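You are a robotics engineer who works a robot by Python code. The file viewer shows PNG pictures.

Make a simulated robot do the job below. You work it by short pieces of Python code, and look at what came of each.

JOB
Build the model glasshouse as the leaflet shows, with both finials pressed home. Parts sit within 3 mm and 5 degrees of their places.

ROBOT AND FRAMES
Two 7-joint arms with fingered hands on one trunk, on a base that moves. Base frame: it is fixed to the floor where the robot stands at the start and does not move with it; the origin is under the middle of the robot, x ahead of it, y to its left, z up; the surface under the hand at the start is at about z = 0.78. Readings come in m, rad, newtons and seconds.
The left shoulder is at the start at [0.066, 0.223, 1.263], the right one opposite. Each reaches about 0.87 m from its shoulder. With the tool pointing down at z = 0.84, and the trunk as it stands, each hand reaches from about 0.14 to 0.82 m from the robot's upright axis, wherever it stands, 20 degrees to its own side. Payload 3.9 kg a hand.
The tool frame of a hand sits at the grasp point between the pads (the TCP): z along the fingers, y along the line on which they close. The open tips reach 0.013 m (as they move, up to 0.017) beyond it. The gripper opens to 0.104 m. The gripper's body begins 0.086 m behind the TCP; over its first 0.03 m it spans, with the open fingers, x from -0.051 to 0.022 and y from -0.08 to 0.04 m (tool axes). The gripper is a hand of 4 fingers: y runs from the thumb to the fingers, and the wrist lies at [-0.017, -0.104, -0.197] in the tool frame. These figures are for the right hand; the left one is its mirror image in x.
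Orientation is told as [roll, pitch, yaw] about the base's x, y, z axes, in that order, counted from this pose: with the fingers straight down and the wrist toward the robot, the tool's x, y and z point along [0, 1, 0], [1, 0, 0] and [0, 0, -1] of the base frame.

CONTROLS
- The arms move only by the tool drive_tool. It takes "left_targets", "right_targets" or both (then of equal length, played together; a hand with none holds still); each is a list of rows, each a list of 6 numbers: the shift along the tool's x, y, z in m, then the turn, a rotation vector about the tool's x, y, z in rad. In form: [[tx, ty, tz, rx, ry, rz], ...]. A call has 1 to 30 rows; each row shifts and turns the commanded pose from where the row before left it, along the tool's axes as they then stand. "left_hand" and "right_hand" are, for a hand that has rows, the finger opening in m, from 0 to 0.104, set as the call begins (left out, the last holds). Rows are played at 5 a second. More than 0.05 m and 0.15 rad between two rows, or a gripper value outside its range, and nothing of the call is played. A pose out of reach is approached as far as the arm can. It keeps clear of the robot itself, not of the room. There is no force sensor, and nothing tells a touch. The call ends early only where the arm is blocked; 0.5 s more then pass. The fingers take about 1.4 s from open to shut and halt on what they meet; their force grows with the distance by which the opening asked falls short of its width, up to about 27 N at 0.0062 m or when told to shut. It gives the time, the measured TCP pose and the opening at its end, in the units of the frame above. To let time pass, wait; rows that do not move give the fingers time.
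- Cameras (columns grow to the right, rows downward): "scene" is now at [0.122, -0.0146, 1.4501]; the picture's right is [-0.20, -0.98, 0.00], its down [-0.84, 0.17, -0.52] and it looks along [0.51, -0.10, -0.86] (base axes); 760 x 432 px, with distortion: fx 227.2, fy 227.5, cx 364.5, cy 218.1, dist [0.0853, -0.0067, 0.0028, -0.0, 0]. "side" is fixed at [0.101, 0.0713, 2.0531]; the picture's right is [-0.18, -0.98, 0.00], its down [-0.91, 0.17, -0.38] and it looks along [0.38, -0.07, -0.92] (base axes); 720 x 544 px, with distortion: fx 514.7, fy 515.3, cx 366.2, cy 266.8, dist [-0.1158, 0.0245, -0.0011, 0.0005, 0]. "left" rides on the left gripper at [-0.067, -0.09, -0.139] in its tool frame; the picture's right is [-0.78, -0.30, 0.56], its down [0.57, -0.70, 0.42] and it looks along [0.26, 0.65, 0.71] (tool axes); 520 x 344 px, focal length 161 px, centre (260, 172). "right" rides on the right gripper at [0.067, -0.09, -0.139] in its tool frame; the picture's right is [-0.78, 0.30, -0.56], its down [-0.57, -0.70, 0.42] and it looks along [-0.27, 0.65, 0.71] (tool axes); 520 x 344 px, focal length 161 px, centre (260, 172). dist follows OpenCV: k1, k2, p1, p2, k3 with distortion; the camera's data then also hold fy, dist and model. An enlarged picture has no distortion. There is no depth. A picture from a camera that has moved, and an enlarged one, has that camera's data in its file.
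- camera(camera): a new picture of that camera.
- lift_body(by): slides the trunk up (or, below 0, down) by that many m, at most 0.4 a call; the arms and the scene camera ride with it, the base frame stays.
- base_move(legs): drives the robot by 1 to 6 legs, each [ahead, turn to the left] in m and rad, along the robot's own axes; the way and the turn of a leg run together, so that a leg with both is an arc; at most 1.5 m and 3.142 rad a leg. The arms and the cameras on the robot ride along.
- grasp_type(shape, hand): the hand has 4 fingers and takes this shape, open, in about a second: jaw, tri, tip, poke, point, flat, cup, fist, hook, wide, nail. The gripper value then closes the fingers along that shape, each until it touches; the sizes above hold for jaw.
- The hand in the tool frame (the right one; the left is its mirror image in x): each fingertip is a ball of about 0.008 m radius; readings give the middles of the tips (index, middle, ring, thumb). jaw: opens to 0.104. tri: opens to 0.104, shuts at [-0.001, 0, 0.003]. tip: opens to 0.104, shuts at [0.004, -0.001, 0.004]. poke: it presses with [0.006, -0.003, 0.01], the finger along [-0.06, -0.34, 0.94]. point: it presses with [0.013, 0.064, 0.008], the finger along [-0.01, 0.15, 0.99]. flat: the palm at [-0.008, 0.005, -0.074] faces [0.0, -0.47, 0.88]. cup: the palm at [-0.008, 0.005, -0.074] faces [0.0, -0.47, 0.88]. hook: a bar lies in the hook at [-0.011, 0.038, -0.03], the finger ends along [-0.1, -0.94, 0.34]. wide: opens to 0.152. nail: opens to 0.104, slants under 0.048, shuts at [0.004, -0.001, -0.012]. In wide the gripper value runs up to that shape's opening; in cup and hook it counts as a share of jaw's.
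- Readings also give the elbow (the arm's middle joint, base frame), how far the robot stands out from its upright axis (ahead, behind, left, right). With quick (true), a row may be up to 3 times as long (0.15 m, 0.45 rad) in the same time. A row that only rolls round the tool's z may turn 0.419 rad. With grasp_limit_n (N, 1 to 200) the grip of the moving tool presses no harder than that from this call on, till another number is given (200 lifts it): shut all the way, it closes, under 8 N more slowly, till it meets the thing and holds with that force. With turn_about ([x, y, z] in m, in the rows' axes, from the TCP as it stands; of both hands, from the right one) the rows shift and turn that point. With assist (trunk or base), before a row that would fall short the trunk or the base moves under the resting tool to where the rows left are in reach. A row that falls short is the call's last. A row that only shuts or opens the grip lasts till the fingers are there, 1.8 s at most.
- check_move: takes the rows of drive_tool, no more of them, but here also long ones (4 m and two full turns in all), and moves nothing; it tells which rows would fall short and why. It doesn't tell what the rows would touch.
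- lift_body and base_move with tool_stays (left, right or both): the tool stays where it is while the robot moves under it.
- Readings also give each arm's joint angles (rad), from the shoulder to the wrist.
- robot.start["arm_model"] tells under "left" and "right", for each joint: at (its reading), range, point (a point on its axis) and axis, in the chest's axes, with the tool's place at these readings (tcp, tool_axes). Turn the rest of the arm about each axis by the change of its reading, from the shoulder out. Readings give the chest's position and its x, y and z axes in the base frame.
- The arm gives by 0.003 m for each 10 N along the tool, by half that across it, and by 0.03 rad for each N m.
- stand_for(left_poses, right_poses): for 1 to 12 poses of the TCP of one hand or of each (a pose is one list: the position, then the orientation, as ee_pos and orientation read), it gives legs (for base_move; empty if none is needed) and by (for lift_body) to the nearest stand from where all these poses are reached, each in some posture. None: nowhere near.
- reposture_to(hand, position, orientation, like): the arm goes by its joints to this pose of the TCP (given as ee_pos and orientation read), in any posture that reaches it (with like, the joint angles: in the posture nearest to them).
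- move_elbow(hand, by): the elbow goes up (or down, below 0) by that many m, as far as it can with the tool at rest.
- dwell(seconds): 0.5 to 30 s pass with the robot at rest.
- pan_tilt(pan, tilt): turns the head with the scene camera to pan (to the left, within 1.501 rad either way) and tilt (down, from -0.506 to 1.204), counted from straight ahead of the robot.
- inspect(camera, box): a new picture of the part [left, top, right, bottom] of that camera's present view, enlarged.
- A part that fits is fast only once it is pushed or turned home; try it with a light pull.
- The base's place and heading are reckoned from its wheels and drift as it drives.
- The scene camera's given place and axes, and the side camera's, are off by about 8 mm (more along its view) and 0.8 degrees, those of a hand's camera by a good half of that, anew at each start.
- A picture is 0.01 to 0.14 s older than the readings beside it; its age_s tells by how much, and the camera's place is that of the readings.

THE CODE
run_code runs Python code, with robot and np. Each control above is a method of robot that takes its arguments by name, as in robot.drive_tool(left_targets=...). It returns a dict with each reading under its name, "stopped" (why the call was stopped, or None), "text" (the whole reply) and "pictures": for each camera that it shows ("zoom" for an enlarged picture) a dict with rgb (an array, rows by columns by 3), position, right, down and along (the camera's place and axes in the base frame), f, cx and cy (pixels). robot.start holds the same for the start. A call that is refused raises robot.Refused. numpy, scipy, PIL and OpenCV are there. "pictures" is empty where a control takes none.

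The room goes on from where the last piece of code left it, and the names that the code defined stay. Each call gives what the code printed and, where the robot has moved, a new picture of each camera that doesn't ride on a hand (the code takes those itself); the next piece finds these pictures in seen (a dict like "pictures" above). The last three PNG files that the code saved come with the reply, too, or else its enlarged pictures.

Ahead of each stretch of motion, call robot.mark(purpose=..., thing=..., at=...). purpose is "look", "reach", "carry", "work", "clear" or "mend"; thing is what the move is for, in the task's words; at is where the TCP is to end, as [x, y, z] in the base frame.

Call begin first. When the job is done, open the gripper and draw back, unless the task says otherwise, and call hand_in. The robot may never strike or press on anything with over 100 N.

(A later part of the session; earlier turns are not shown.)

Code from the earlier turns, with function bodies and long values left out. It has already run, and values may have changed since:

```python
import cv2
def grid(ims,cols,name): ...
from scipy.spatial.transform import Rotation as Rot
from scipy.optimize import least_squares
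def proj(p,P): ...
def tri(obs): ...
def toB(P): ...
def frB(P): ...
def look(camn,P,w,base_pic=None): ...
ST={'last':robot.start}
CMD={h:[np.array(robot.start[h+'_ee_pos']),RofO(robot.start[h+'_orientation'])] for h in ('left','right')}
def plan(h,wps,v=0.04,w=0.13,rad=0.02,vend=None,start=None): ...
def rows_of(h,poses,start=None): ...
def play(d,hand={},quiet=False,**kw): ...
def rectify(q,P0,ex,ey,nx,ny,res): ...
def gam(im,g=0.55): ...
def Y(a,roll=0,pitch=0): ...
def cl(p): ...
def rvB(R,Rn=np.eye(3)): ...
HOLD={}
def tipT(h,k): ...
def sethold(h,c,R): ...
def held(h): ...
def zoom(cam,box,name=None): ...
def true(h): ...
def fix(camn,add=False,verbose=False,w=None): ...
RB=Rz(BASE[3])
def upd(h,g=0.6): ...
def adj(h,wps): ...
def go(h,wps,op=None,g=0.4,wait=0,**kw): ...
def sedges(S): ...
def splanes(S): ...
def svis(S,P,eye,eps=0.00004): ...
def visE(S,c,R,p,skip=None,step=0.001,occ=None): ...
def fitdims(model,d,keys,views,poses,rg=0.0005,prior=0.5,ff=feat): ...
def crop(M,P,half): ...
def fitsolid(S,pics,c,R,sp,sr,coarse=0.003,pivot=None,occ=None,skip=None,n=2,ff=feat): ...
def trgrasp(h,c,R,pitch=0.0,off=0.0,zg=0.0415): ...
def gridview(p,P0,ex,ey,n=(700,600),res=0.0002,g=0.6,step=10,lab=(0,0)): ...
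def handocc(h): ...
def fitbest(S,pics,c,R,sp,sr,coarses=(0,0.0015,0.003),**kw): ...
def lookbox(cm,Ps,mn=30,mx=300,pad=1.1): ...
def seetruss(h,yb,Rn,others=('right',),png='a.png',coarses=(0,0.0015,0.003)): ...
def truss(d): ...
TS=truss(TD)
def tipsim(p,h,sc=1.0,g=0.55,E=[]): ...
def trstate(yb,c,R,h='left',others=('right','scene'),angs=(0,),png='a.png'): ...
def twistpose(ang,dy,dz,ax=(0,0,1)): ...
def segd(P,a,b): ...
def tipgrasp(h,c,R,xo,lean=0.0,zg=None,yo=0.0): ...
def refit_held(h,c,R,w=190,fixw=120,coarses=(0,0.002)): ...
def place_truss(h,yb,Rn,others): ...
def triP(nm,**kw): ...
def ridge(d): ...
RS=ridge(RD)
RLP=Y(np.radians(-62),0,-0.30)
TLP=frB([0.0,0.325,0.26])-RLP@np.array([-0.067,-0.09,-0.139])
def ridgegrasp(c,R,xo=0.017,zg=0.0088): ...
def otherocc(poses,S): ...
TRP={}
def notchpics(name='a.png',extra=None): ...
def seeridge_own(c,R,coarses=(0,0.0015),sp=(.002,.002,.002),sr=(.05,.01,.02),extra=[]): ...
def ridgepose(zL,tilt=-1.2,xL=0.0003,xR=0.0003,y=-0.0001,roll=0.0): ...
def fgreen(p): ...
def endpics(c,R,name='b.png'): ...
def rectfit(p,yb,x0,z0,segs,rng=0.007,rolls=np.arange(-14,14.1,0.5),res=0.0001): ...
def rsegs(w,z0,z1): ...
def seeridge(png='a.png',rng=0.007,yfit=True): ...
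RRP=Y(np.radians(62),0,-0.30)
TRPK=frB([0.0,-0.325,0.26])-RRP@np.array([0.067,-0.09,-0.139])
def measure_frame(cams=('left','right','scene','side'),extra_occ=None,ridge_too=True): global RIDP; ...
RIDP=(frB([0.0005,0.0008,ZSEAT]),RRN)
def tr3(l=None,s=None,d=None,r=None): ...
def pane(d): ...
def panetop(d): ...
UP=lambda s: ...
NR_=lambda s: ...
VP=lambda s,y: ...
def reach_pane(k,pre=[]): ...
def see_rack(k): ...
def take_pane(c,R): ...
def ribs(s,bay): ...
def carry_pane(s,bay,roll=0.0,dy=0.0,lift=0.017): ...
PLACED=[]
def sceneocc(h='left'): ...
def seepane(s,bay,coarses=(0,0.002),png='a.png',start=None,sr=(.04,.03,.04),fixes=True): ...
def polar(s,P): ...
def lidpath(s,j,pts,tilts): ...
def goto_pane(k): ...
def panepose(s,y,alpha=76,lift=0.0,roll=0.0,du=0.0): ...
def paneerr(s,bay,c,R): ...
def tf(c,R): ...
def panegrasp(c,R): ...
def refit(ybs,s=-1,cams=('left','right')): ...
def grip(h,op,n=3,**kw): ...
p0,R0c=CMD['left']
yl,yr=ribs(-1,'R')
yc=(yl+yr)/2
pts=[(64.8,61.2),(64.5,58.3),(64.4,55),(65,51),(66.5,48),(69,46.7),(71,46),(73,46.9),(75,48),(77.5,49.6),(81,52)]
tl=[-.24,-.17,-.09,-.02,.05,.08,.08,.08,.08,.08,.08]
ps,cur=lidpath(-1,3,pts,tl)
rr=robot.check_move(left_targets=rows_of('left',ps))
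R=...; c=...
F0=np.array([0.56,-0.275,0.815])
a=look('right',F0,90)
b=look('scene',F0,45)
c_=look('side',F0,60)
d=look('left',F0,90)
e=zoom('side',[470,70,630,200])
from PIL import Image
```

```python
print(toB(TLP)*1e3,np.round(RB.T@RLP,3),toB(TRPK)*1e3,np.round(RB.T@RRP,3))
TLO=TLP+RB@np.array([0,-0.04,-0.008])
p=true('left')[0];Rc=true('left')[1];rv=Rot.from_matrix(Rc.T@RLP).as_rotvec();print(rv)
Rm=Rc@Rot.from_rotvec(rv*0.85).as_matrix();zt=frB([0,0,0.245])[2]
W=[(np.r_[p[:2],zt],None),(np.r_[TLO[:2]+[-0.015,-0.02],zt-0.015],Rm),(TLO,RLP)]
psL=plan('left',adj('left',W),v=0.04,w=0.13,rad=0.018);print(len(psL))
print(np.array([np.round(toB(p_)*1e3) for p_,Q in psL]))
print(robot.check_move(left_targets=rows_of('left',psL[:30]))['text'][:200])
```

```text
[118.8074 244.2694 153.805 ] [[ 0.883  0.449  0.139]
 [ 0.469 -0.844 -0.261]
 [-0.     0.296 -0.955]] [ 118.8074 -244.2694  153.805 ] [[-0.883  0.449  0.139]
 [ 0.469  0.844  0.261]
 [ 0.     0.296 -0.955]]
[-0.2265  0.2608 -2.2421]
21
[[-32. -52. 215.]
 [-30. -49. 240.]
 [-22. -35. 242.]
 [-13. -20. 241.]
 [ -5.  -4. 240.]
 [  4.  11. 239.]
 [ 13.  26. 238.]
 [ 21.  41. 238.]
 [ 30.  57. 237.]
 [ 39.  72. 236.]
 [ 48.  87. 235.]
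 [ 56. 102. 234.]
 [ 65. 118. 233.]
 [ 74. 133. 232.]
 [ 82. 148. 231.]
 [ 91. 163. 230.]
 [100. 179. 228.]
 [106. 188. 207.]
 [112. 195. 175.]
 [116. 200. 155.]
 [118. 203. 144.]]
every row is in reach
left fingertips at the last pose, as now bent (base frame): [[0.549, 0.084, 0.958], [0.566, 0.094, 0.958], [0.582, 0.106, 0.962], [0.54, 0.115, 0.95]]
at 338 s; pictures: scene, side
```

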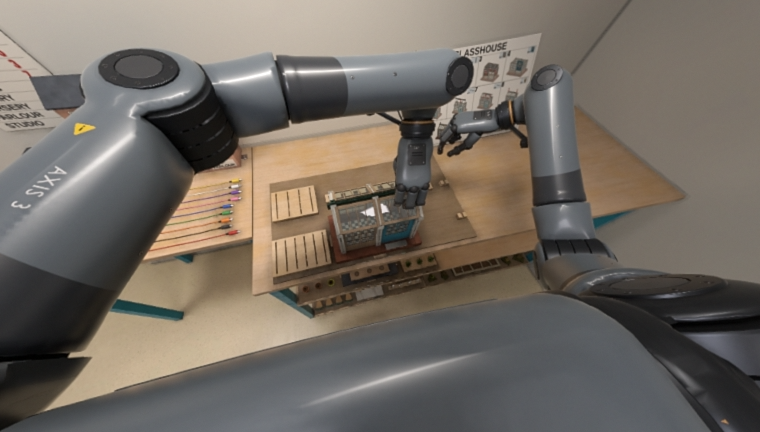

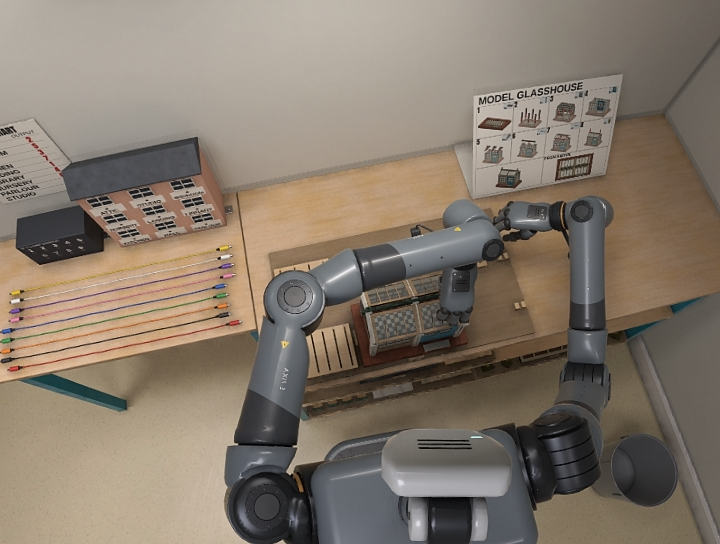

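```python
robot.mark(purpose='clear',thing='roof pane',at=TLO.tolist())
r=play({'left':psL})
fix('left',w=130,verbose=True);fix('right',w=110);fix('scene');fix('side')
F0=np.array([0.56,-0.275,0.825])
a=look('right',F0,110);b=look('scene',F0,45);c_=look('side',F0,60);d=look('left',frB([0,0.05,0.18]),100)
FP=[a,b,c_]
grid([gam(x['rgb'],0.7) if x['cam'] not in('left','right') else cv2.resize(gam(x['rgb'],0.7),None,fx=1.4,fy=1.4,interpolation=cv2.INTER_CUBIC) for x in(a,b,c_,d)],2,'a.png')
```

```text
left t 342.6 pos [0.5476 0.1027 0.9553] ori [-0.004 -0.302 -1.033] err mm [ 0.3  1.4 -1. ] w 0.0126 stop None
left 107 fix mm/mrad [-0.4  0.4  0.5  0.5 -0.7 -0.9] rms 0.31
at 343 s; pictures: scene, side, a.png
```

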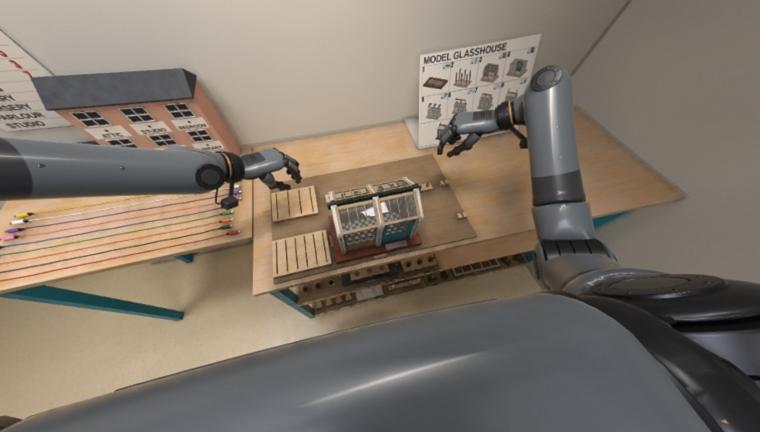

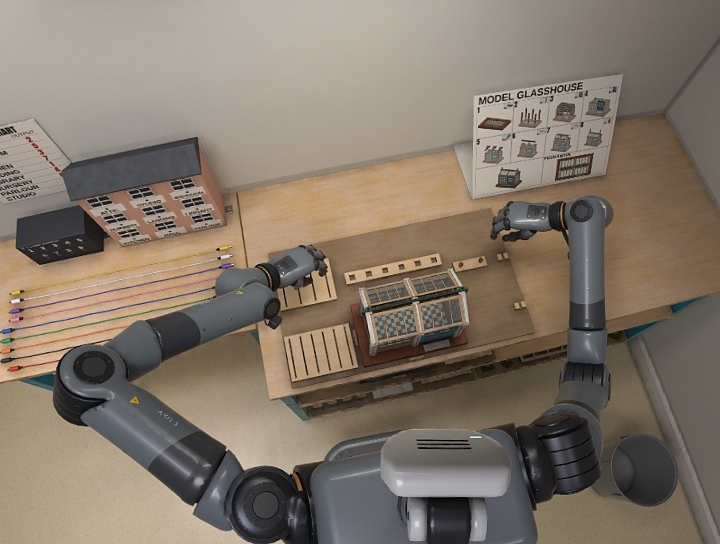

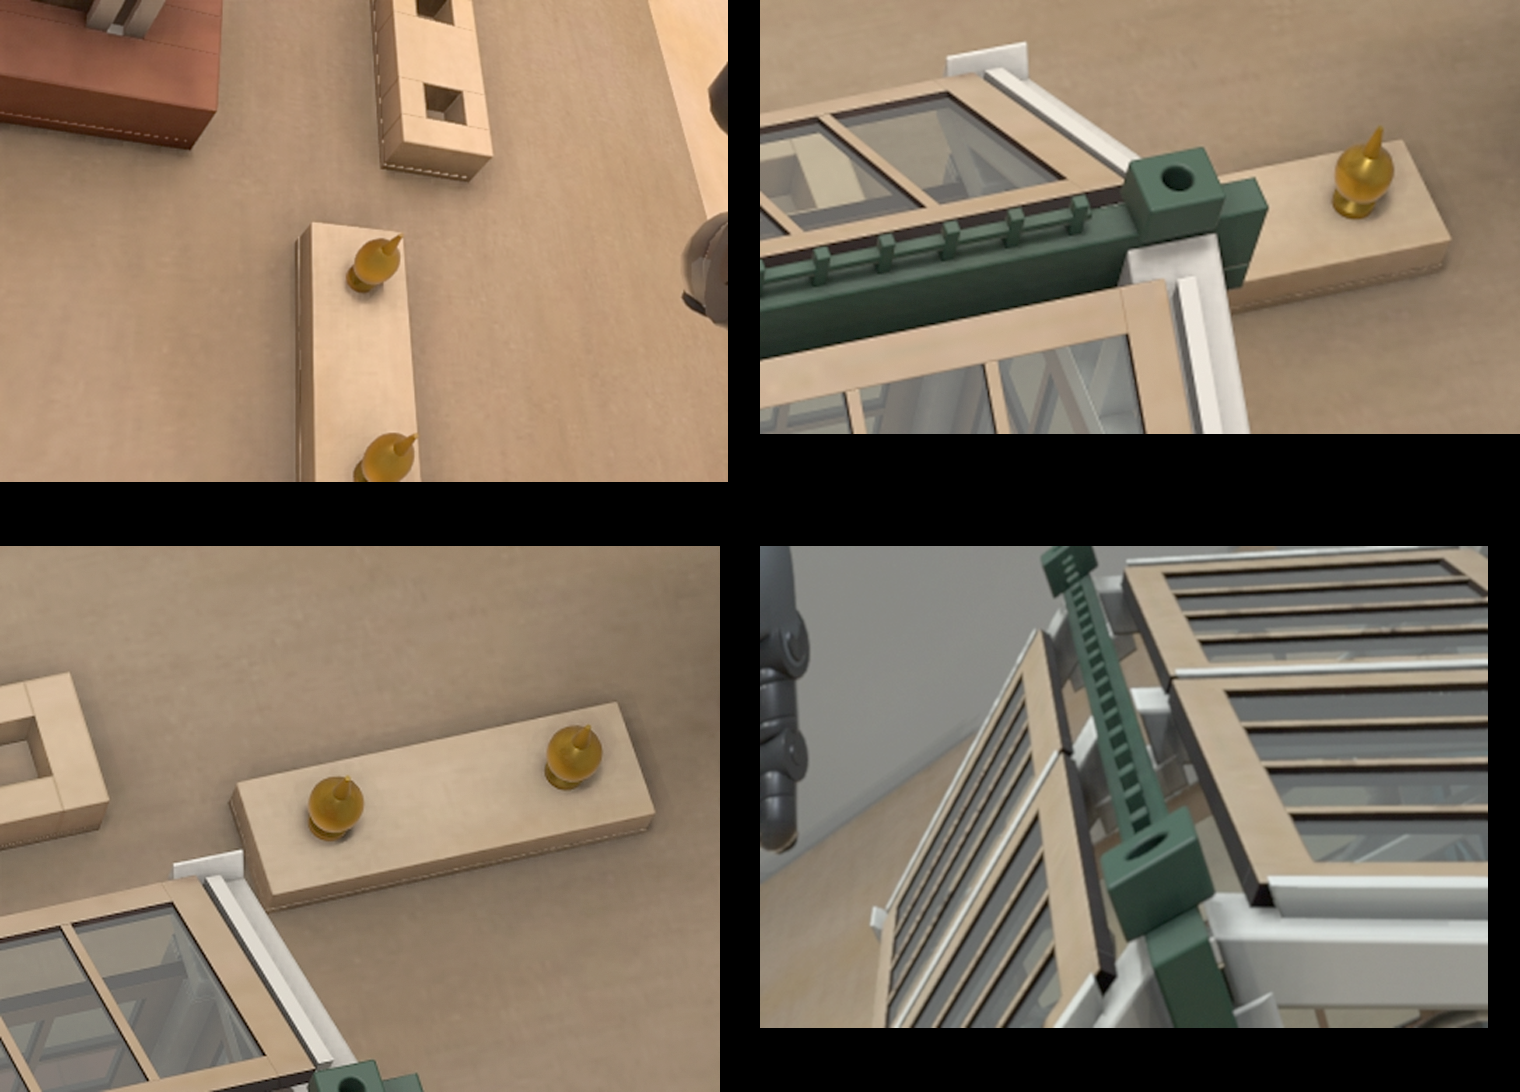

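```python
a,b,c_=FP
o1=[(cl(a),np.array([377,261])/1.4),(cl(c_),np.array([336,804-546]))]
o2=[(cl(a),np.array([388,458])/1.4),(cl(b),np.array([1364-760,173])),(cl(c_),np.array([574,754-546]))]
FB=[]
for o in(o1,o2):
    X,res=tri(o);FB.append(X);print(X,toB(X)*1e3,np.round(np.array(res)*1e3,2))
ims=[]
for X,cams in((FB[0],('right','side')),(FB[1],('right','scene','side'))):
    for cm in cams:
        p=look(cm,X,40 if cm!='side' else 40);q=cl(p);v=q['position']-X;v/=np.linalg.norm(v)
        ex=np.cross([0,0,1],v);ex/=np.linalg.norm(ex);ey=-np.cross(v,ex)
        print(cm,'elev',np.degrees(np.arcsin(v[2])))
        ims.append(gridview(p,X,ex,ey,n=(480,520),res=0.00005,step=2))
grid(ims,3,'a.png')
```

```text
[ 0.5688 -0.2747  0.8124] [ 124.1011 -173.94      0.3592] [0.08 0.08]
[ 0.571  -0.3293  0.8123] [ 124.0457 -228.6051    0.3345] [0.03 0.15 0.17]
right elev 52.08322390795057
side elev 64.61246666358151
right elev 57.75787207980632
scene elev 49.07561142368417
side elev 63.26975619492021
at 343 s; pictures: a.png
```

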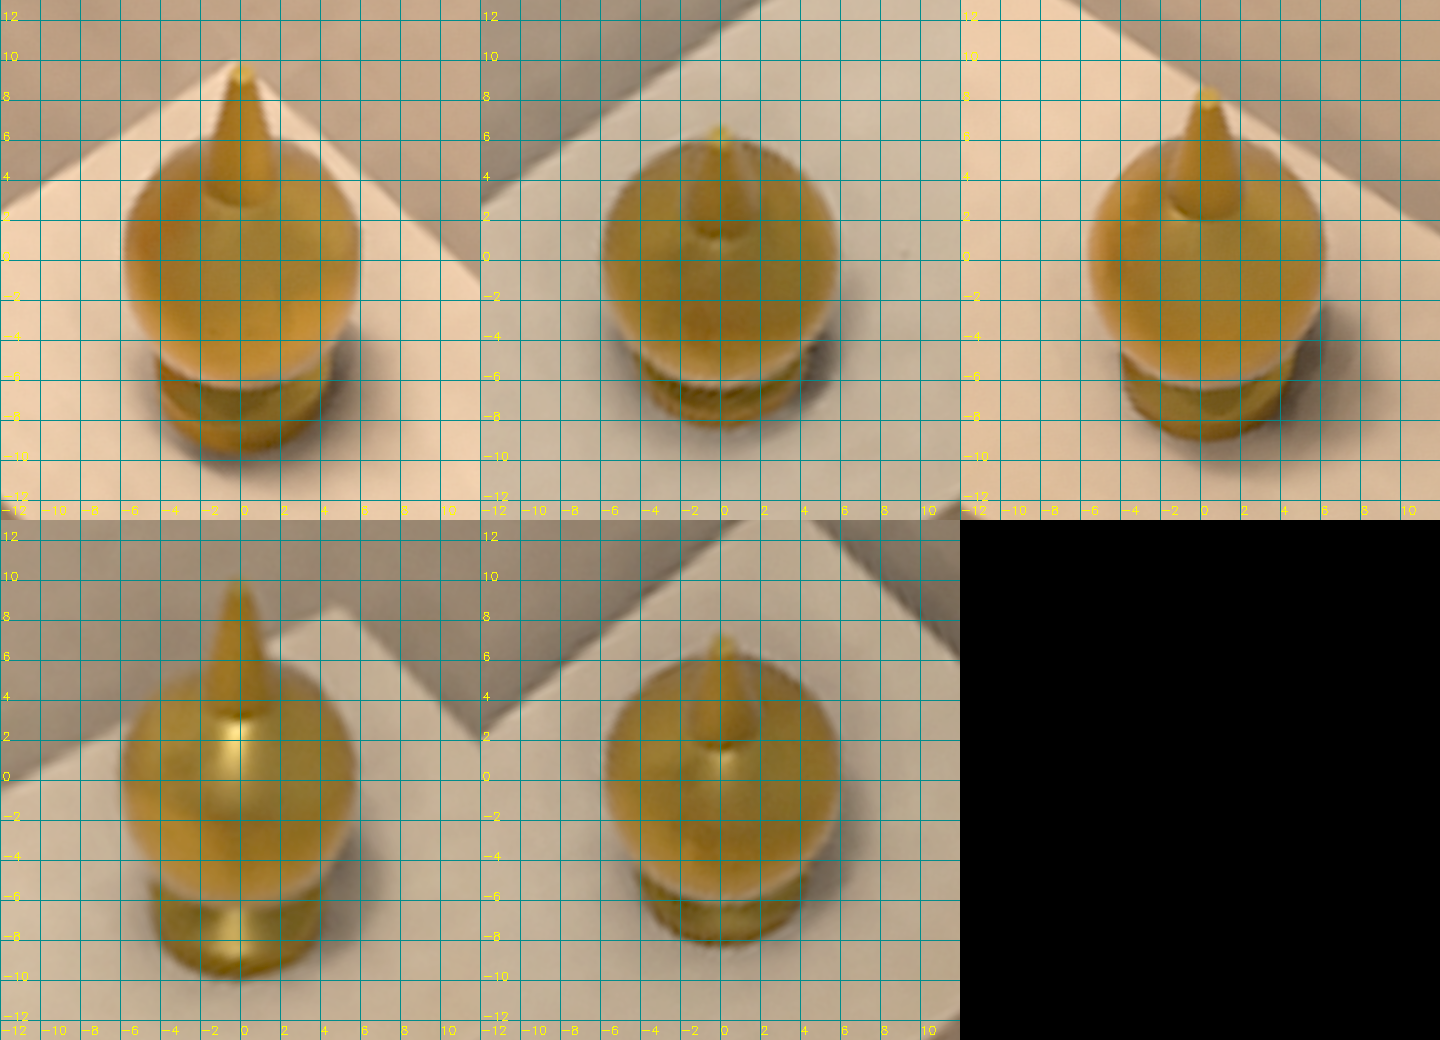

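```python
FD=dict(rb=5.9,hb=6.6,zs=14.8,rc=4.3,zc=-10.3,zk=-8.2,rp=2.0,zp=-18.0,rt=1.4,ct=1.0)
def fprof(d=None,pin=True):
    d=d or FD;P=[(0.01,d['zs']+0.1),(0.6,d['zs']),(1.75,d['hb']*0.96)]
    for a in np.radians(np.arange(24,150,7.0)): P.append((d['rb']*np.sin(a),d['hb']*np.cos(a)))
    P+=[(2.8,-6.2),(d['rc'],d['zk']),(d['rc'],d['zc']),(d['rp'],d['zc']-0.01)]
    if pin: P+=[(d['rp'],d['zp']+d['ct']),(d['rt'],d['zp'])]
    return np.array(P)*1e-3
def fsil(q,c,R,prof,ss=6):
    ph=np.radians(np.arange(0,360,5.0));ring=lambda r,z:np.c_[r*np.cos(ph),r*np.sin(ph),np.full(len(ph),z)]
    rings=[ring(*x) for x in prof];U=[proj(q,c+x@R.T) for x in rings];o=np.floor(np.vstack(U).min(0))-3;sz=((np.vstack(U).max(0)-o+3)*ss).astype(int)
    M=np.zeros((sz[1],sz[0]),np.uint8)
    for a,b in zip(U[:-1],U[1:]): cv2.fillConvexPoly(M,cv2.convexHull(np.round(((np.vstack([a,b])-o)*ss-0.5)*16).astype(np.int32)),1,shift=4)
    D=cv2.distanceTransform(M,cv2.DIST_L2,5)-cv2.distanceTransform(1-M,cv2.DIST_L2,5);Ds=cv2.GaussianBlur(D,(0,0),ss*0.7);gy,gx=np.gradient(Ds)
    pts=[]
    for a,b in zip(prof[:-1],prof[1:]):
        n=max(1,int(np.linalg.norm(b-a)/0.0003))
        for t in np.arange(n)/n: pts.append(ring(*(a+(b-a)*t)))
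    pts.append(rings[-1]);P=np.vstack(pts);uv=proj(q,c+P@R.T);ij=((uv-o)*ss).astype(int);d=D[ij[:,1],ij[:,0]]
    k=np.where(d<2.01)[0];k=k[np.argsort(d[k])];keep=[];used=set()
    for i in k:
        key=tuple((uv[i]/1.2).astype(int))
        if key not in used: used.add(key);keep.append(i)
    k=np.array(keep);n=-np.c_[gx[ij[k,1],ij[k,0]],gy[ij[k,1],ij[k,0]]];n/=np.linalg.norm(n,axis=1)[:,None]+1e-9
    return P[k],uv[k],n
def gold(p):
    I=cv2.GaussianBlur(p['rgb'].astype(np.float32),(0,0),0.6);return (0.5*(I[...,0]+I[...,1])-I[...,2])/(I.sum(2)+40)
from scipy.ndimage import map_coordinates
def fitfin(pics,c,R,sp=0.002,sr=0.1,occ=None,pin=True,zmin=None,rngs=(0.0015,0.0008,0.0005,0.0004),d=None,shift=0.00015):
    prof=fprof(d,pin);c0,R0=c.copy(),R.copy();x=np.zeros(5+2*len(pics));G=[gold(p) for p in pics];Q=[cl(p) for p in pics]
    un=lambda x:(c0+x[:3]*1e-3,Rot.from_rotvec(R0[:,:2]@x[3:5]*1e-2).as_matrix()@R0)
    for rg in rngs:
        c,R=un(x);M=[]
        for q,g in zip(Q,G):
            P,uv,n=fsil(q,c,R,prof);W=c+P@R.T;H,Wd=g.shape;sc=q['f']/((c-q['position'])@q['along'])
            ok=(uv[:,0]>5)&(uv[:,1]>5)&(uv[:,0]<Wd-5)&(uv[:,1]<H-5)
            if occ is not None: ok&=occ(W,q)
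            if zmin is not None: ok&=W[:,2]>zmin
            m=max(2.0,rg*sc);s=np.arange(-m-1,m+1.01,0.25);S=uv[:,None,:]+s[None,:,None]*n[:,None,:]-0.5
            V=map_coordinates(g,[S[...,1],S[...,0]],order=1,mode='nearest');Gd=(V[:,:-6]-V[:,6:]);sm=s[3:-3]
            k=(Gd*np.exp(-0.5*(sm/m/1.2)**2)).argmax(1);i=np.arange(len(k));ok&=(Gd[i,k]>0.03)&(k>0)&(k<len(sm)-1)&(V[i,k]>0.12)
            M.append((q,P[ok],(uv+n*sm[k][:,None])[ok],n[ok],sc,len(P)))
        def f(x):
            c,R=un(x);sh=x[5:].reshape(-1,2)
            r=np.concatenate([(((proj(q,c+P@R.T)-m)*n).sum(1)/sc+n@sh[v]*1e-3)/max(0.0001,rg/5) for v,(q,P,m,n,sc,_) in enumerate(M) if len(P)])
            return np.r_[np.sign(r)*np.sqrt(np.log1p(r*r))*0.5,x[:3]*1e-3/sp,x[3:5]*1e-2/sr,sh.ravel()*1e-3/shift]
        x=least_squares(f,x).x
    c,R=un(x);return c,R,[(len(m[1]),m[5]) for m in M],np.round(x[5:],2)
def showfin(p,c,R,n=(480,560),res=0.00008,pin=True,extra=[],ctr=None,g=0.6,occ=None):
    q=cl(p);X=c-[0,0,0.004] if ctr is None else ctr;v=q['position']-X;v/=np.linalg.norm(v);ex=np.cross([0,0,1],v);ex/=np.linalg.norm(ex);ey=-np.cross(v,ex)
    im=gam(rectify(q,X,ex,ey,n[0],n[1],res),g).copy()
    def px(W):
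        D=W-q['position'];W2=q['position']+D*(((X-q['position'])@v)/(D@v))[:,None]-X;return np.c_[W2@ex/res+(n[0]-1)/2,W2@ey/res+(n[1]-1)/2]
    if c is not None:
        P,uv,nn=fsil(q,c,R,fprof(None,pin));W=c+P@R.T
        for u in px(W): cv2.circle(im,(int(round(u[0])),int(round(u[1]))),0,(0,255,0),2)
    for W,col in extra: cv2.polylines(im,[np.round(px(np.array(W))*16).astype(np.int32)],False,col,1,cv2.LINE_AA,4)
    cv2.putText(im,p['cam'],(5,15),0,0.5,(255,255,0));return im
ims=[];FIN=[]
for X,cams in((FB[0],('right','side')),(FB[1],('right','scene','side'))):
    P_=[look(cm,X,40) for cm in cams];c,R,inl,sh=fitfin(P_,X,RB.copy(),pin=False);FIN.append((c,R));print(toB(c)*1e3,np.degrees(rvB(R)),inl,sh)
    ims+=[showfin(p,c,R,n=(400,400),pin=False) for p in P_]
grid(ims,3,'a.png')
measure_frame()
```

```text
[ 124.1814 -173.9397    0.1716] [ 0.193  -0.2145 -0.    ] [(263, 274), (186, 187)] [ 0.05 -0.01  0.02  0.05]
[ 124.3185 -228.8308   -0.0545] [-0.2332 -0.2447  0.    ] [(245, 250), (222, 222), (187, 187)] [ 0.08 -0.05 -0.08  0.03  0.11  0.05]
truss [0.05 0.11 0.56] [-0.14  0.12  0.05] rib y at near/far eave, apex [0.09 0.19 0.23] [(480, 1326), (250, 1076), (598, 983), (242, 1091)]
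truss [0.14 0.45 0.79] [-0.24 -0.22 -0.15] rib y at near/far eave, apex [0.66 0.35 0.66] [(322, 1144), (319, 1122), (323, 1185), (476, 1202)]
truss [0.19 0.06 0.62] [-0.2   0.02 -0.3 ] rib y at near/far eave, apex [ 0.43 -0.21  0.24] [(268, 1055), (525, 1356), (451, 1241), (651, 1241)]
ridge [ 0.42  0.22 -0.4 ] [-0.2  -0.58 -0.05] [(146, 819), (89, 819), (360, 846), (325, 846), (81, 556), (132, 732)]
at 343 s; pictures: a.png
```

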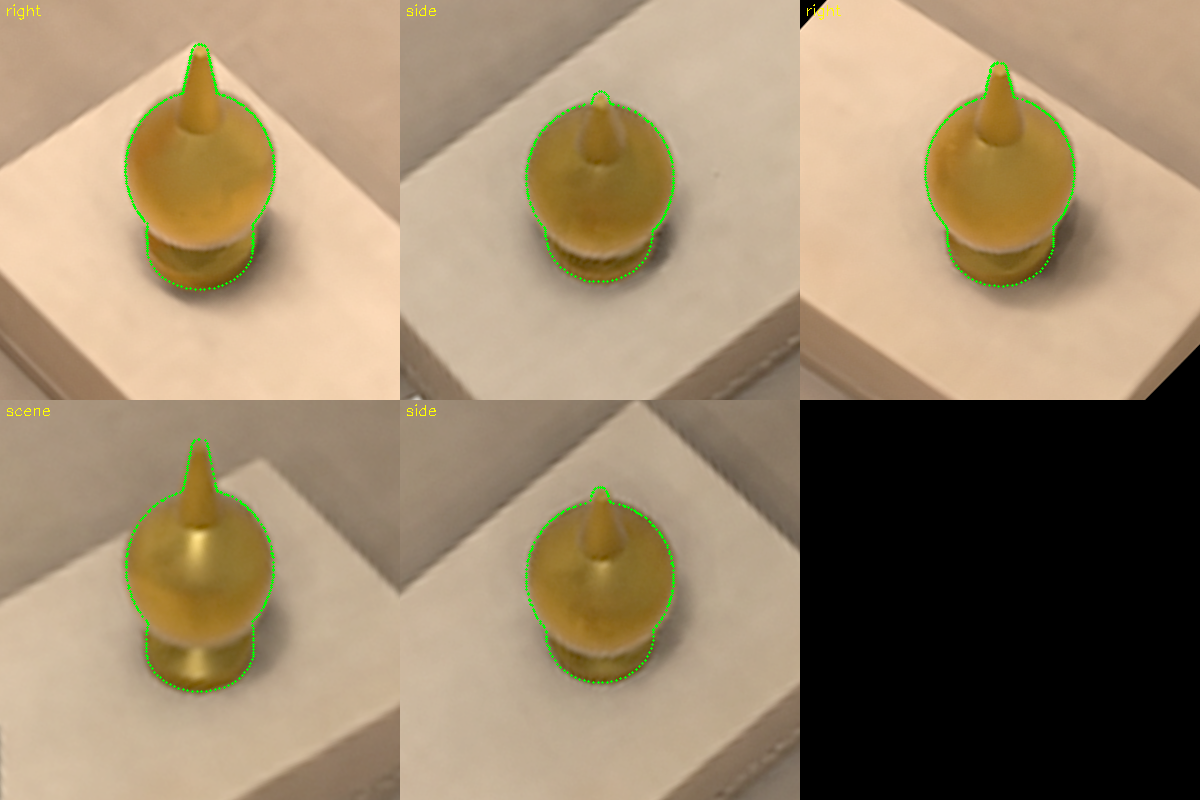

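```python
ims=[];HPICS={}
for yb in(1,-1):
    X=frB([0,yb*0.1048,0.187])
    for cm in('scene','side','left' if yb>0 else 'right'):
        p=look(cm,X,40);HPICS[yb,cm]=p
        ims.append(gridview(p,X,-RB[:,1],-RB[:,0],n=(440,440),res=0.00004,step=1))
grid(ims,3,'a.png')
```

```text
at 343 s; pictures: a.png
```

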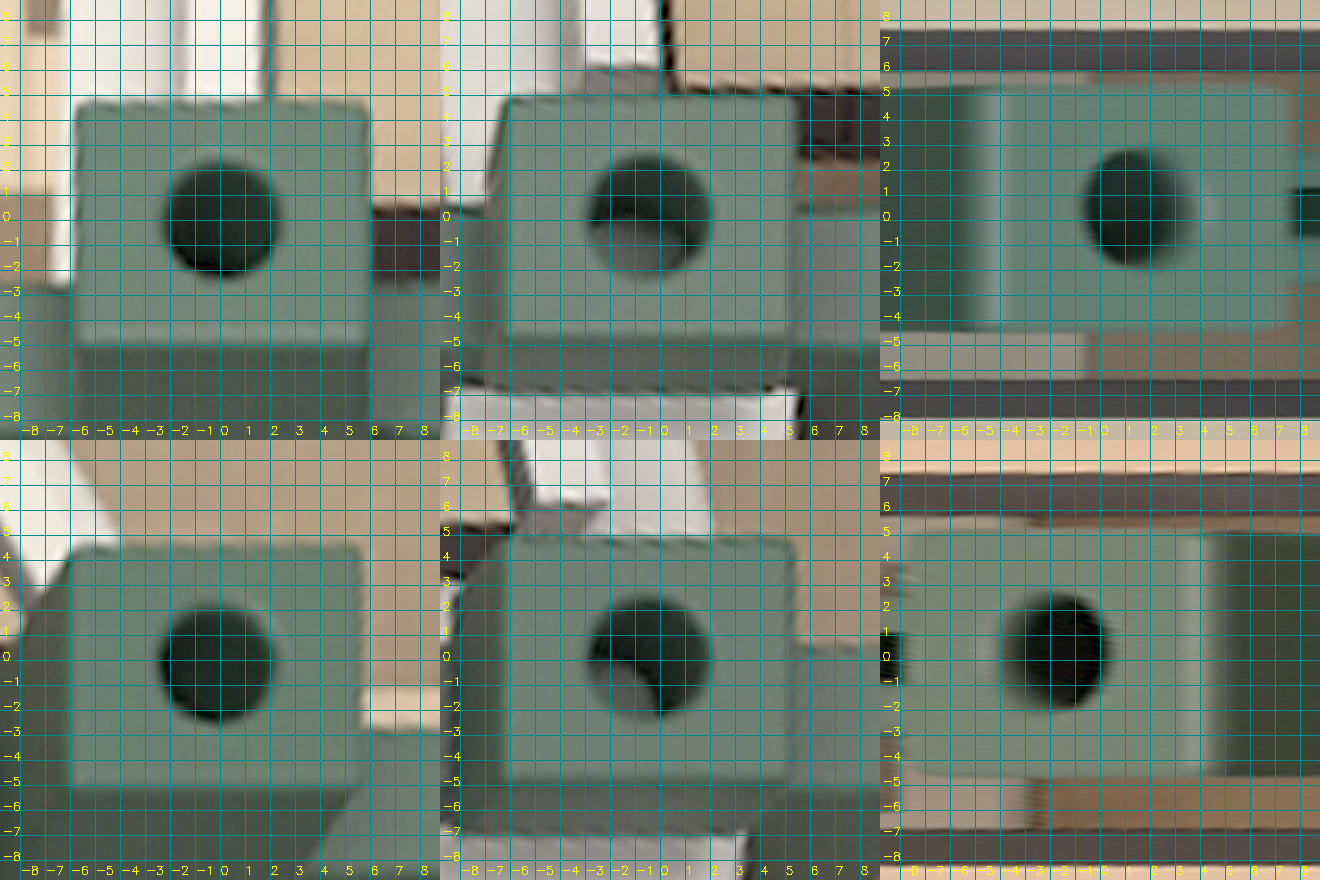

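```python
PINCH=np.array([0.004,-0.0006,0.0036])
YF=Y(1.2,0,-0.03)
def fingrasp(c,Q=YF): return c-Q@PINCH
g=fingrasp(FIN[0][0]);upd('right',0.5)
W=[(g+[0,-0.006,0.075],YF),(g+[0,0,0.02],YF)]
print(robot.check_move(right_targets=rows_of('right',adj('right',W)+adj('right',[(g,YF)])))['text'][:60])
robot.mark(purpose='reach',thing='finial',at=g.tolist())
r=go('right',W,op=0.022,v=0.035,w=0.1,rad=0.02)
def seegrab(k):
    fix('right',w=110,verbose=True);fix('scene');fix('side')
    c,R=FIN[k];oc=handocc('right');P_=[look('right',c+[0,0,0.008],70),look('scene',c+[0,0,0.008],45),look('side',c+[0,0,0.008],60)]
    o2=otherocc(list(TRP.values()),TS)
    c2,R2,inl,sh=fitfin(P_,c,R,pin=False,occ=oc,sp=0.001,sr=0.02);t,Rt=true('right')
    print(toB(c2)*1e3,np.degrees(rvB(R2)),inl,sh,'ball in tool',Rt.T@(c2-t)*1e3,ST['last']['right_fingertips'][0],ST['last']['right_fingertips'][3])
    grid([tipsim(p,'right',760/p['rgb'].shape[1]) for p in P_]+[showfin(P_[0],c2,R2,pin=False)],2,'a.png');return c2,R2
c,R=seegrab(0)
```

```text
every row is in reach
right fingertips at the last pose, as 
right t 344.4 pos [ 0.5717 -0.276   0.8361] ori [ 0.005 -0.03   1.242] err mm [ 0.3 -0.1 -0.3] w 0.0195 stop None
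right 158 fix mm/mrad [ 0.7 -0.3  0.3 -2.   0.1  0.3] rms 0.3
[ 124.2143 -173.8406   -0.2156] [ 0.0055 -0.4928 -0.0008] [(235, 248), (0, 210), (162, 162)] [ 0.05 -0.06  0.   -0.    0.09  0.03] ball in tool [ 4.2907 -1.0711 24.3324] [0.0074, 0.0178, 0.004] [0.0002, -0.0199, 0.003]
at 344 s; pictures: scene, side, a.png
```

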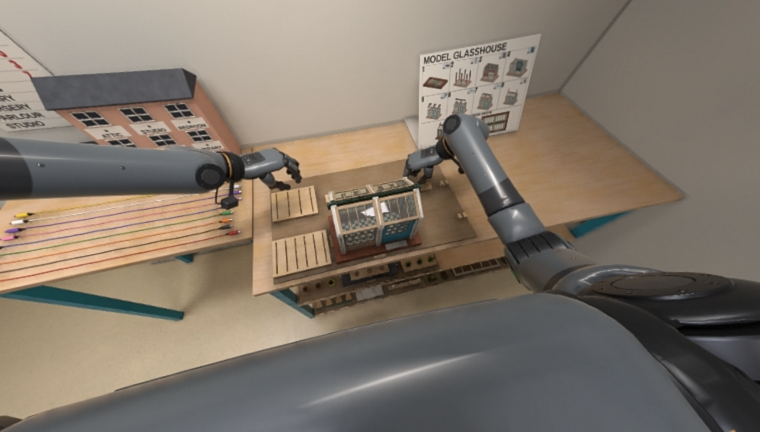

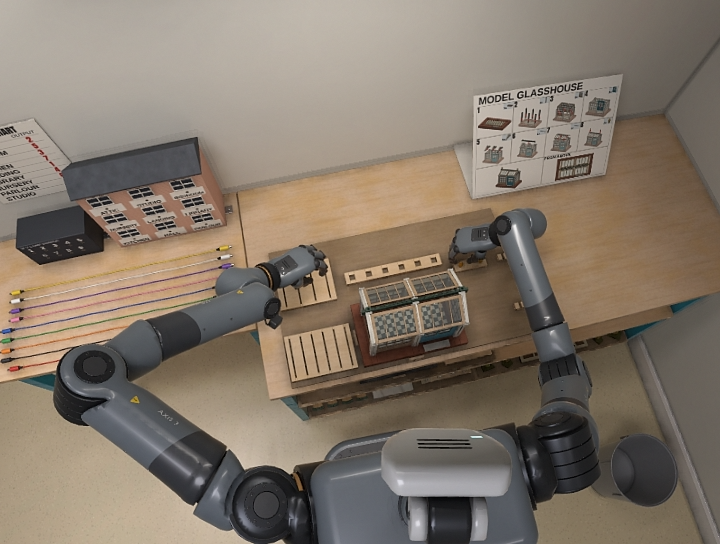

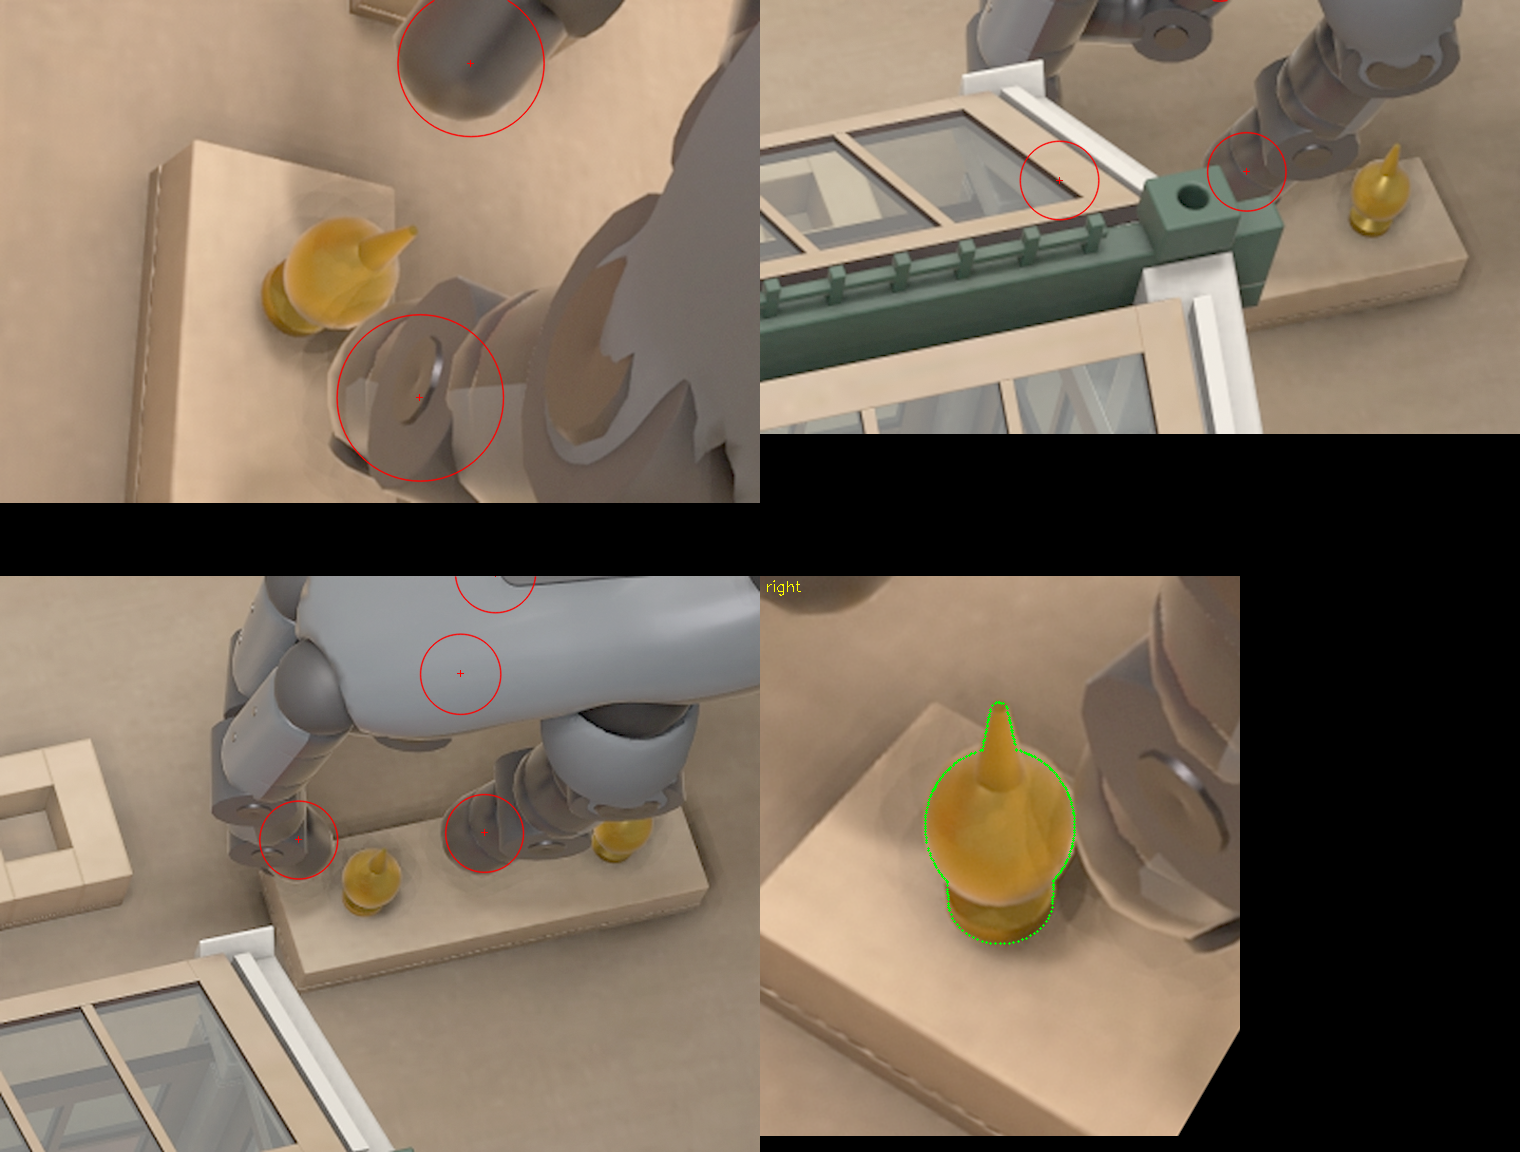

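```python
def take_fin(c):
    g=c-YF@np.array([0.0038,-0.0009,0.0038]);upd('right',0.8)
    r=go('right',[(g,YF)],v=0.01,g=0,quiet=True)
    r=grip('right',0.0,n=3,grasp_limit_n=9)
    fix('right',w=110);oc=handocc('right');P_=[look('right',c+[0,0,0.003],60),look('side',c+[0,0,0.003],50),look('scene',c,40)]
    c2,R2,inl,sh=fitfin(P_,c,RB.copy(),pin=False,occ=oc,sp=0.001,sr=0.04);sethold('right',c2,R2);t,Rt=true('right')
    print(toB(c2)*1e3,np.degrees(rvB(R2)),inl,sh,'ball in tool',Rt.T@(c2-t)*1e3,r['right_fingertips'][0],r['right_fingertips'][3])
    grid([tipsim(p,'right',760/p['rgb'].shape[1]) for p in P_[:2]]+[showfin(p,c2,R2,pin=False) for p in P_[:2]],2,'a.png');return c2,R2
c,R=take_fin(frB((toB(c)+toB(FIN[0][0]))/2))
```

```text
right t 347.1 pos [ 0.5716 -0.2762  0.8149] ori [ 0.003 -0.03   1.242] err mm [ 0.5 -0.8 -1.2] w 0.0059 stop None
[ 125.258  -172.9145    0.7882] [-5.0145  3.6995 -0.    ] [(169, 306), (84, 187), (0, 218)] [ 0.05 -0.   -0.02  0.02  0.    0.  ] ball in tool [2.7264 0.8079 2.9045] [0.0081, 0.0107, 0.0038] [-0.002, -0.0109, 0.0035]
at 347 s; pictures: scene, side, a.png
```

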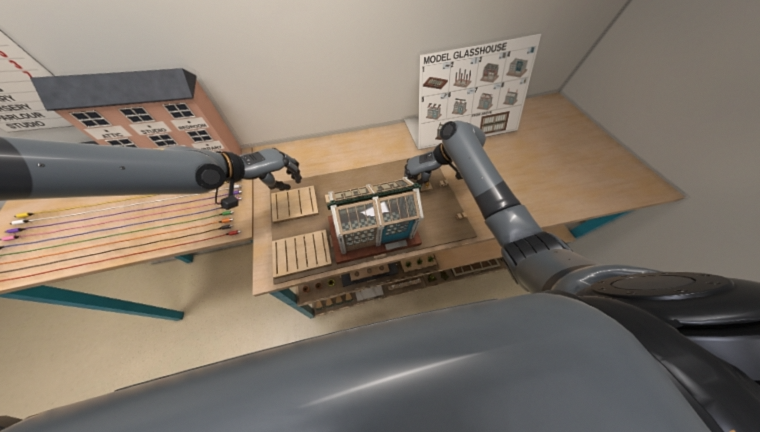

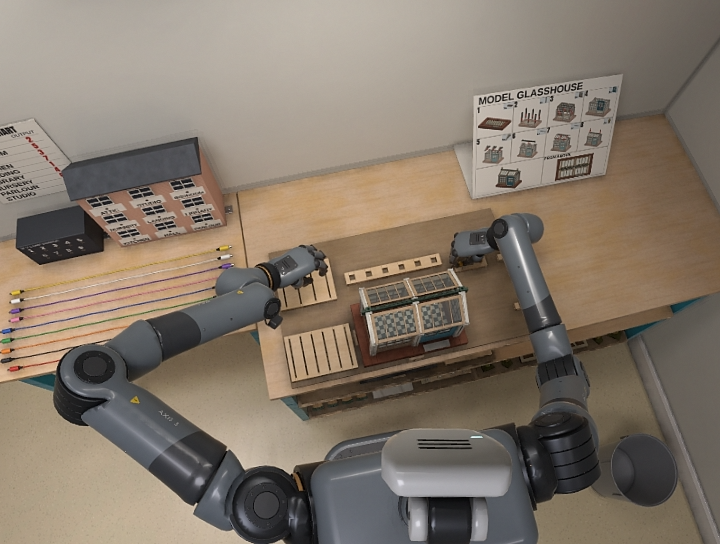

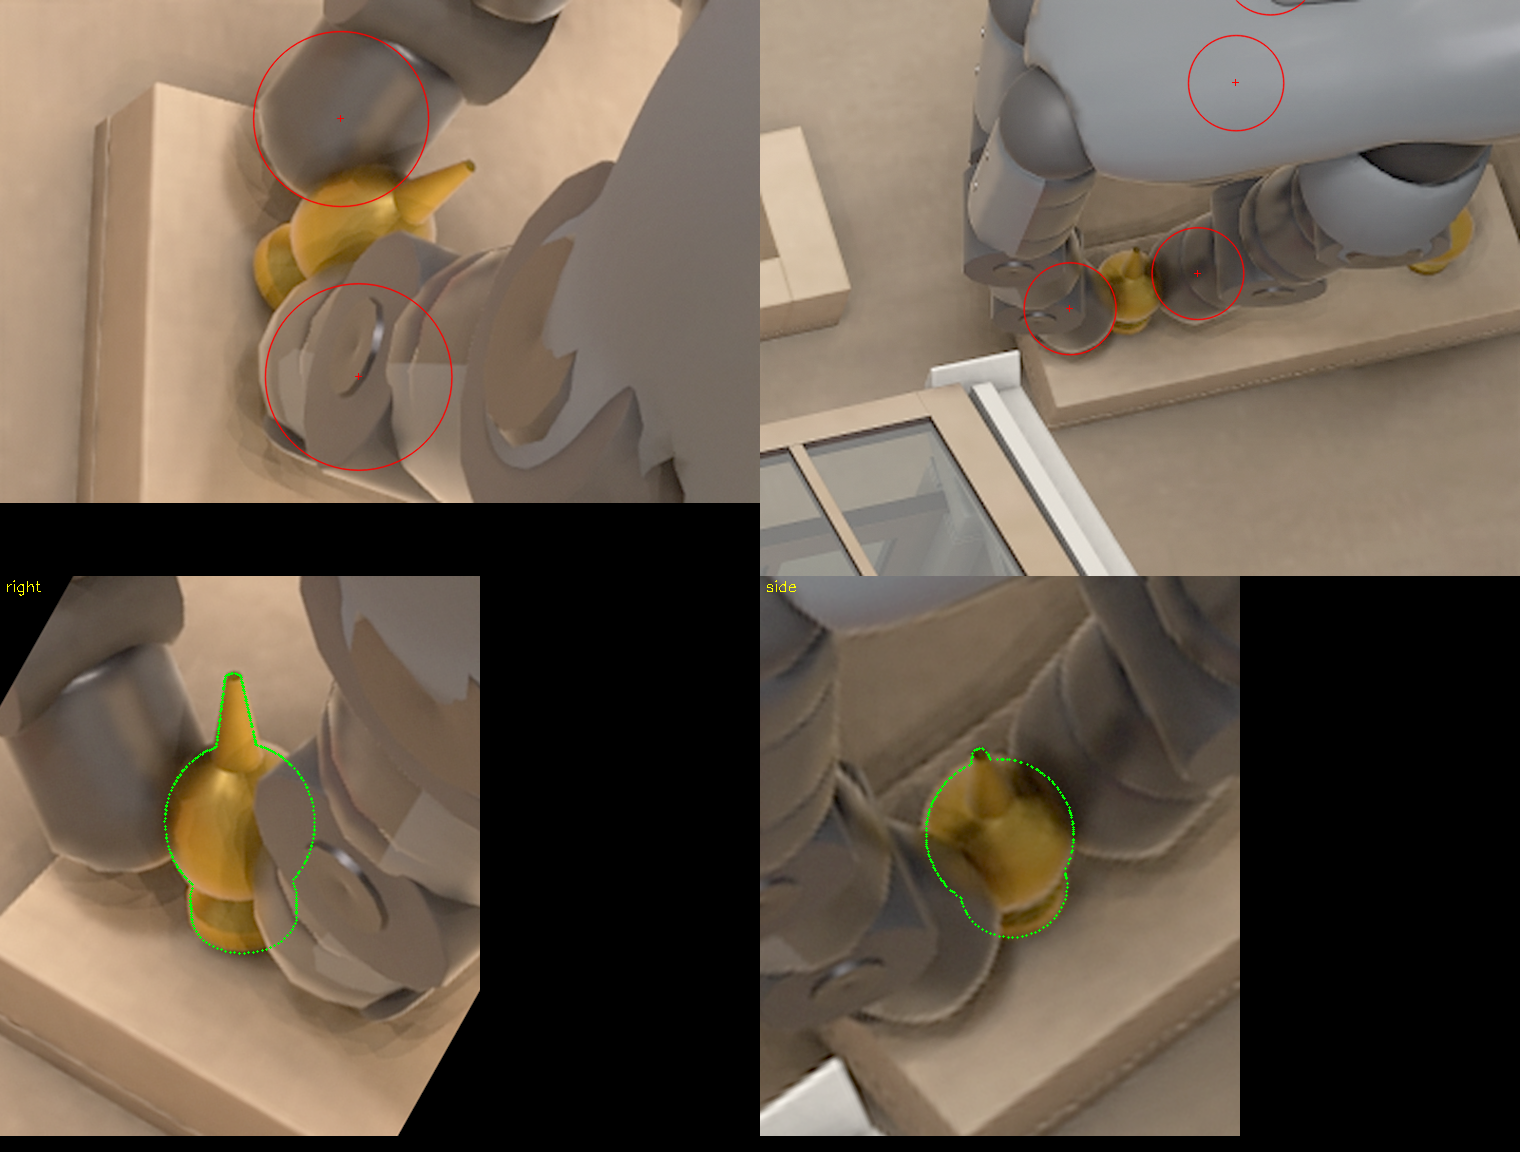

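```python
HOLE={1:frB([0.0004,0.1049,0.18755]),-1:frB([0.0003,-0.1045,0.18755])}
def carry_fin(c,R,c0,yb,yaw=0.55,comp=0.5,hov=0.027):
    t0,R0t=true('right');upd('right',0.8);off=HOLD['right'][0]
    Q=Y(yaw,0,-0.03);z=Q@HOLD['right'][1][:,2];ax=np.cross(z,[0,0,1]);Q=Rot.from_rotvec(ax*comp).as_matrix()@Q
    dxy=np.r_[(c0-c)[:2],0]*0.8;p0,Rc=CMD['right']
    pre=[(p0+dxy+[0,0,0.0015],Rc),(p0+dxy+[0,0,0.005],Rc),(p0+dxy+[0,0,0.012],Rc)]
    b=toB(t0);e=HOLE[yb]+[0,0,hov]-Q@off;eb=toB(e);mid=lambda f:R0t@Rot.from_rotvec(Rot.from_matrix(R0t.T@Q).as_rotvec()*f).as_matrix()
    if yb>0: W=[(frB([b[0],b[1],0.10]),R0t),(frB([b[0]-0.004,b[1]+0.008,0.185]),mid(0.15)),(frB([0.075,-0.06,0.24]),mid(0.55)),(frB([eb[0]+0.004,eb[1]-0.008,0.243]),Q),(e,Q)]
    else: W=[(frB([b[0],b[1],0.10]),R0t),(frB([b[0]-0.008,b[1]+0.008,0.20]),mid(0.25)),(frB([eb[0]+0.03,eb[1]-0.03,0.245]),mid(0.85)),(e+[0,0,0.02],Q),(e,Q)]
    ps=pre+plan('right',adj('right',W),v=0.04,w=0.12,rad=0.02,start=pre[-1])
    rr=robot.check_move(right_targets=rows_of('right',ps[:30]));print(len(ps),rr['text'][:40]);return ps,'every row' in rr['text'],HOLE[yb]+[0,0,0.0103]-Q@off
ps,ok,tend=carry_fin(c,R,FIN[0][0],1)
print(np.array([np.round(toB(p_)*1e3) for p_,Q in ps]).tolist())
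def seefin(yb,start=None,sp=0.0015,sr=0.08,pin=True,res=0.00008,rngs=(0.0015,0.0008,0.0005,0.0004)):
    fix('right',w=110);fix('left',w=130);fix('scene');fix('side')
    c,R=start or held('right');oh=handocc('right');o2=otherocc([RIDP],RS);oc=lambda W,q:oh(W,q)&o2(W,q);X=(c+HOLE[yb])/2
    P_=[look('right',X,60),look('left',X,50),look('scene',X,40),look('side',X,56)]
    c,R,inl,sh=fitfin(P_,c,R,occ=oc,sp=sp,sr=sr,pin=pin,zmin=HOLE[yb][2]+0.0003,rngs=rngs);sethold('right',c,R);t,Rt=true('right')
    tip=c+R[:,2]*FD['zp']*1e-3;r_=ST['last']
    print('t',r_['clock'],'ball-hole',np.round(RB.T@(c-HOLE[yb])*1e3,2),'pin tip-hole',np.round(RB.T@(tip-HOLE[yb])*1e3,2),'lean x,y',np.round(np.degrees((RB.T@R[:,2])[:2]),1),inl,sh)
    print('   ball in tool',np.round(HOLD['right'][0]*1e3,2),r_['right_fingertips'][0],r_['right_fingertips'][3],'true-cmd',np.round((t-CMD['right'][0])*1e3,2),'read-cmd',np.round((np.array(r_['right_ee_pos'])-CMD['right'][0])*1e3,2))
    ph=np.radians(np.arange(0,361,10));ring=HOLE[yb]+0.0024*np.c_[np.cos(ph),np.sin(ph),0*ph]
    blk=[HOLE[yb]+RB@[a*0.00475,b*0.0058,0] for a,b in((1,1),(1,-1),(-1,-1),(-1,1),(1,1))]
    grid([showfin(p,c,R,n=(700,620),res=res,ctr=X+[0,0,0.002],extra=[(ring,(255,0,255)),(blk,(255,0,255))]) for p in P_],2,'a.png');ST['pics']=P_;return c,R
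if ok:
    robot.mark(purpose='carry',thing='finial',at=tend.tolist())
    r=play({'right':ps});c,R=seefin(1,rngs=(0.003,0.0015,0.0008,0.0005,0.0004))
```

```text
18 every row is in reach
right fingertips a
[[125.0, -176.0, 6.0], [125.0, -176.0, 9.0], [125.0, -176.0, 16.0], [126.0, -175.0, 31.0], [126.0, -175.0, 61.0], [126.0, -174.0, 99.0], [125.0, -171.0, 136.0], [123.0, -167.0, 173.0], [113.0, -146.0, 196.0], [99.0, -115.0, 212.0], [85.0, -84.0, 228.0], [70.0, -52.0, 240.0], [55.0, -18.0, 241.0], [39.0, 16.0, 242.0], [24.0, 50.0, 243.0], [8.0, 84.0, 242.0], [2.0, 98.0, 230.0], [-0.0, 102.0, 218.0]]
right t 351.1 pos [ 0.4338 -0.004   1.0294] ori [-0.013 -0.085  0.595] err mm [ 0.7  0.1 -0.4] w 0.0056 stop None
scene 12 fix mm/mrad [-0.  -0.  -0.  -0.1 -0.1  0.1] rms 0.26
side 15 fix mm/mrad [ 0.   0.  -0.  -0.2  0.  -0.1] rms 0.32
t 351.1 ball-hole [-1.09 -0.11 29.03] pin tip-hole [-0.15  0.21 11.06] lean x,y [-3. -1.] [(173, 339), (111, 473), (94, 283), (72, 164)] [-0.16 -0.21 -0.03 -0.14  0.28  0.16 -0.06 -0.21]
   ball in tool [ 3.52 -0.33  1.26] [0.0081, 0.0107, 0.0038] [-0.0003, -0.0111, 0.0037] true-cmd [ 1.67 -0.01  0.09] read-cmd [ 0.71  0.1  -0.43]
at 351 s; pictures: scene, side, a.png
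```

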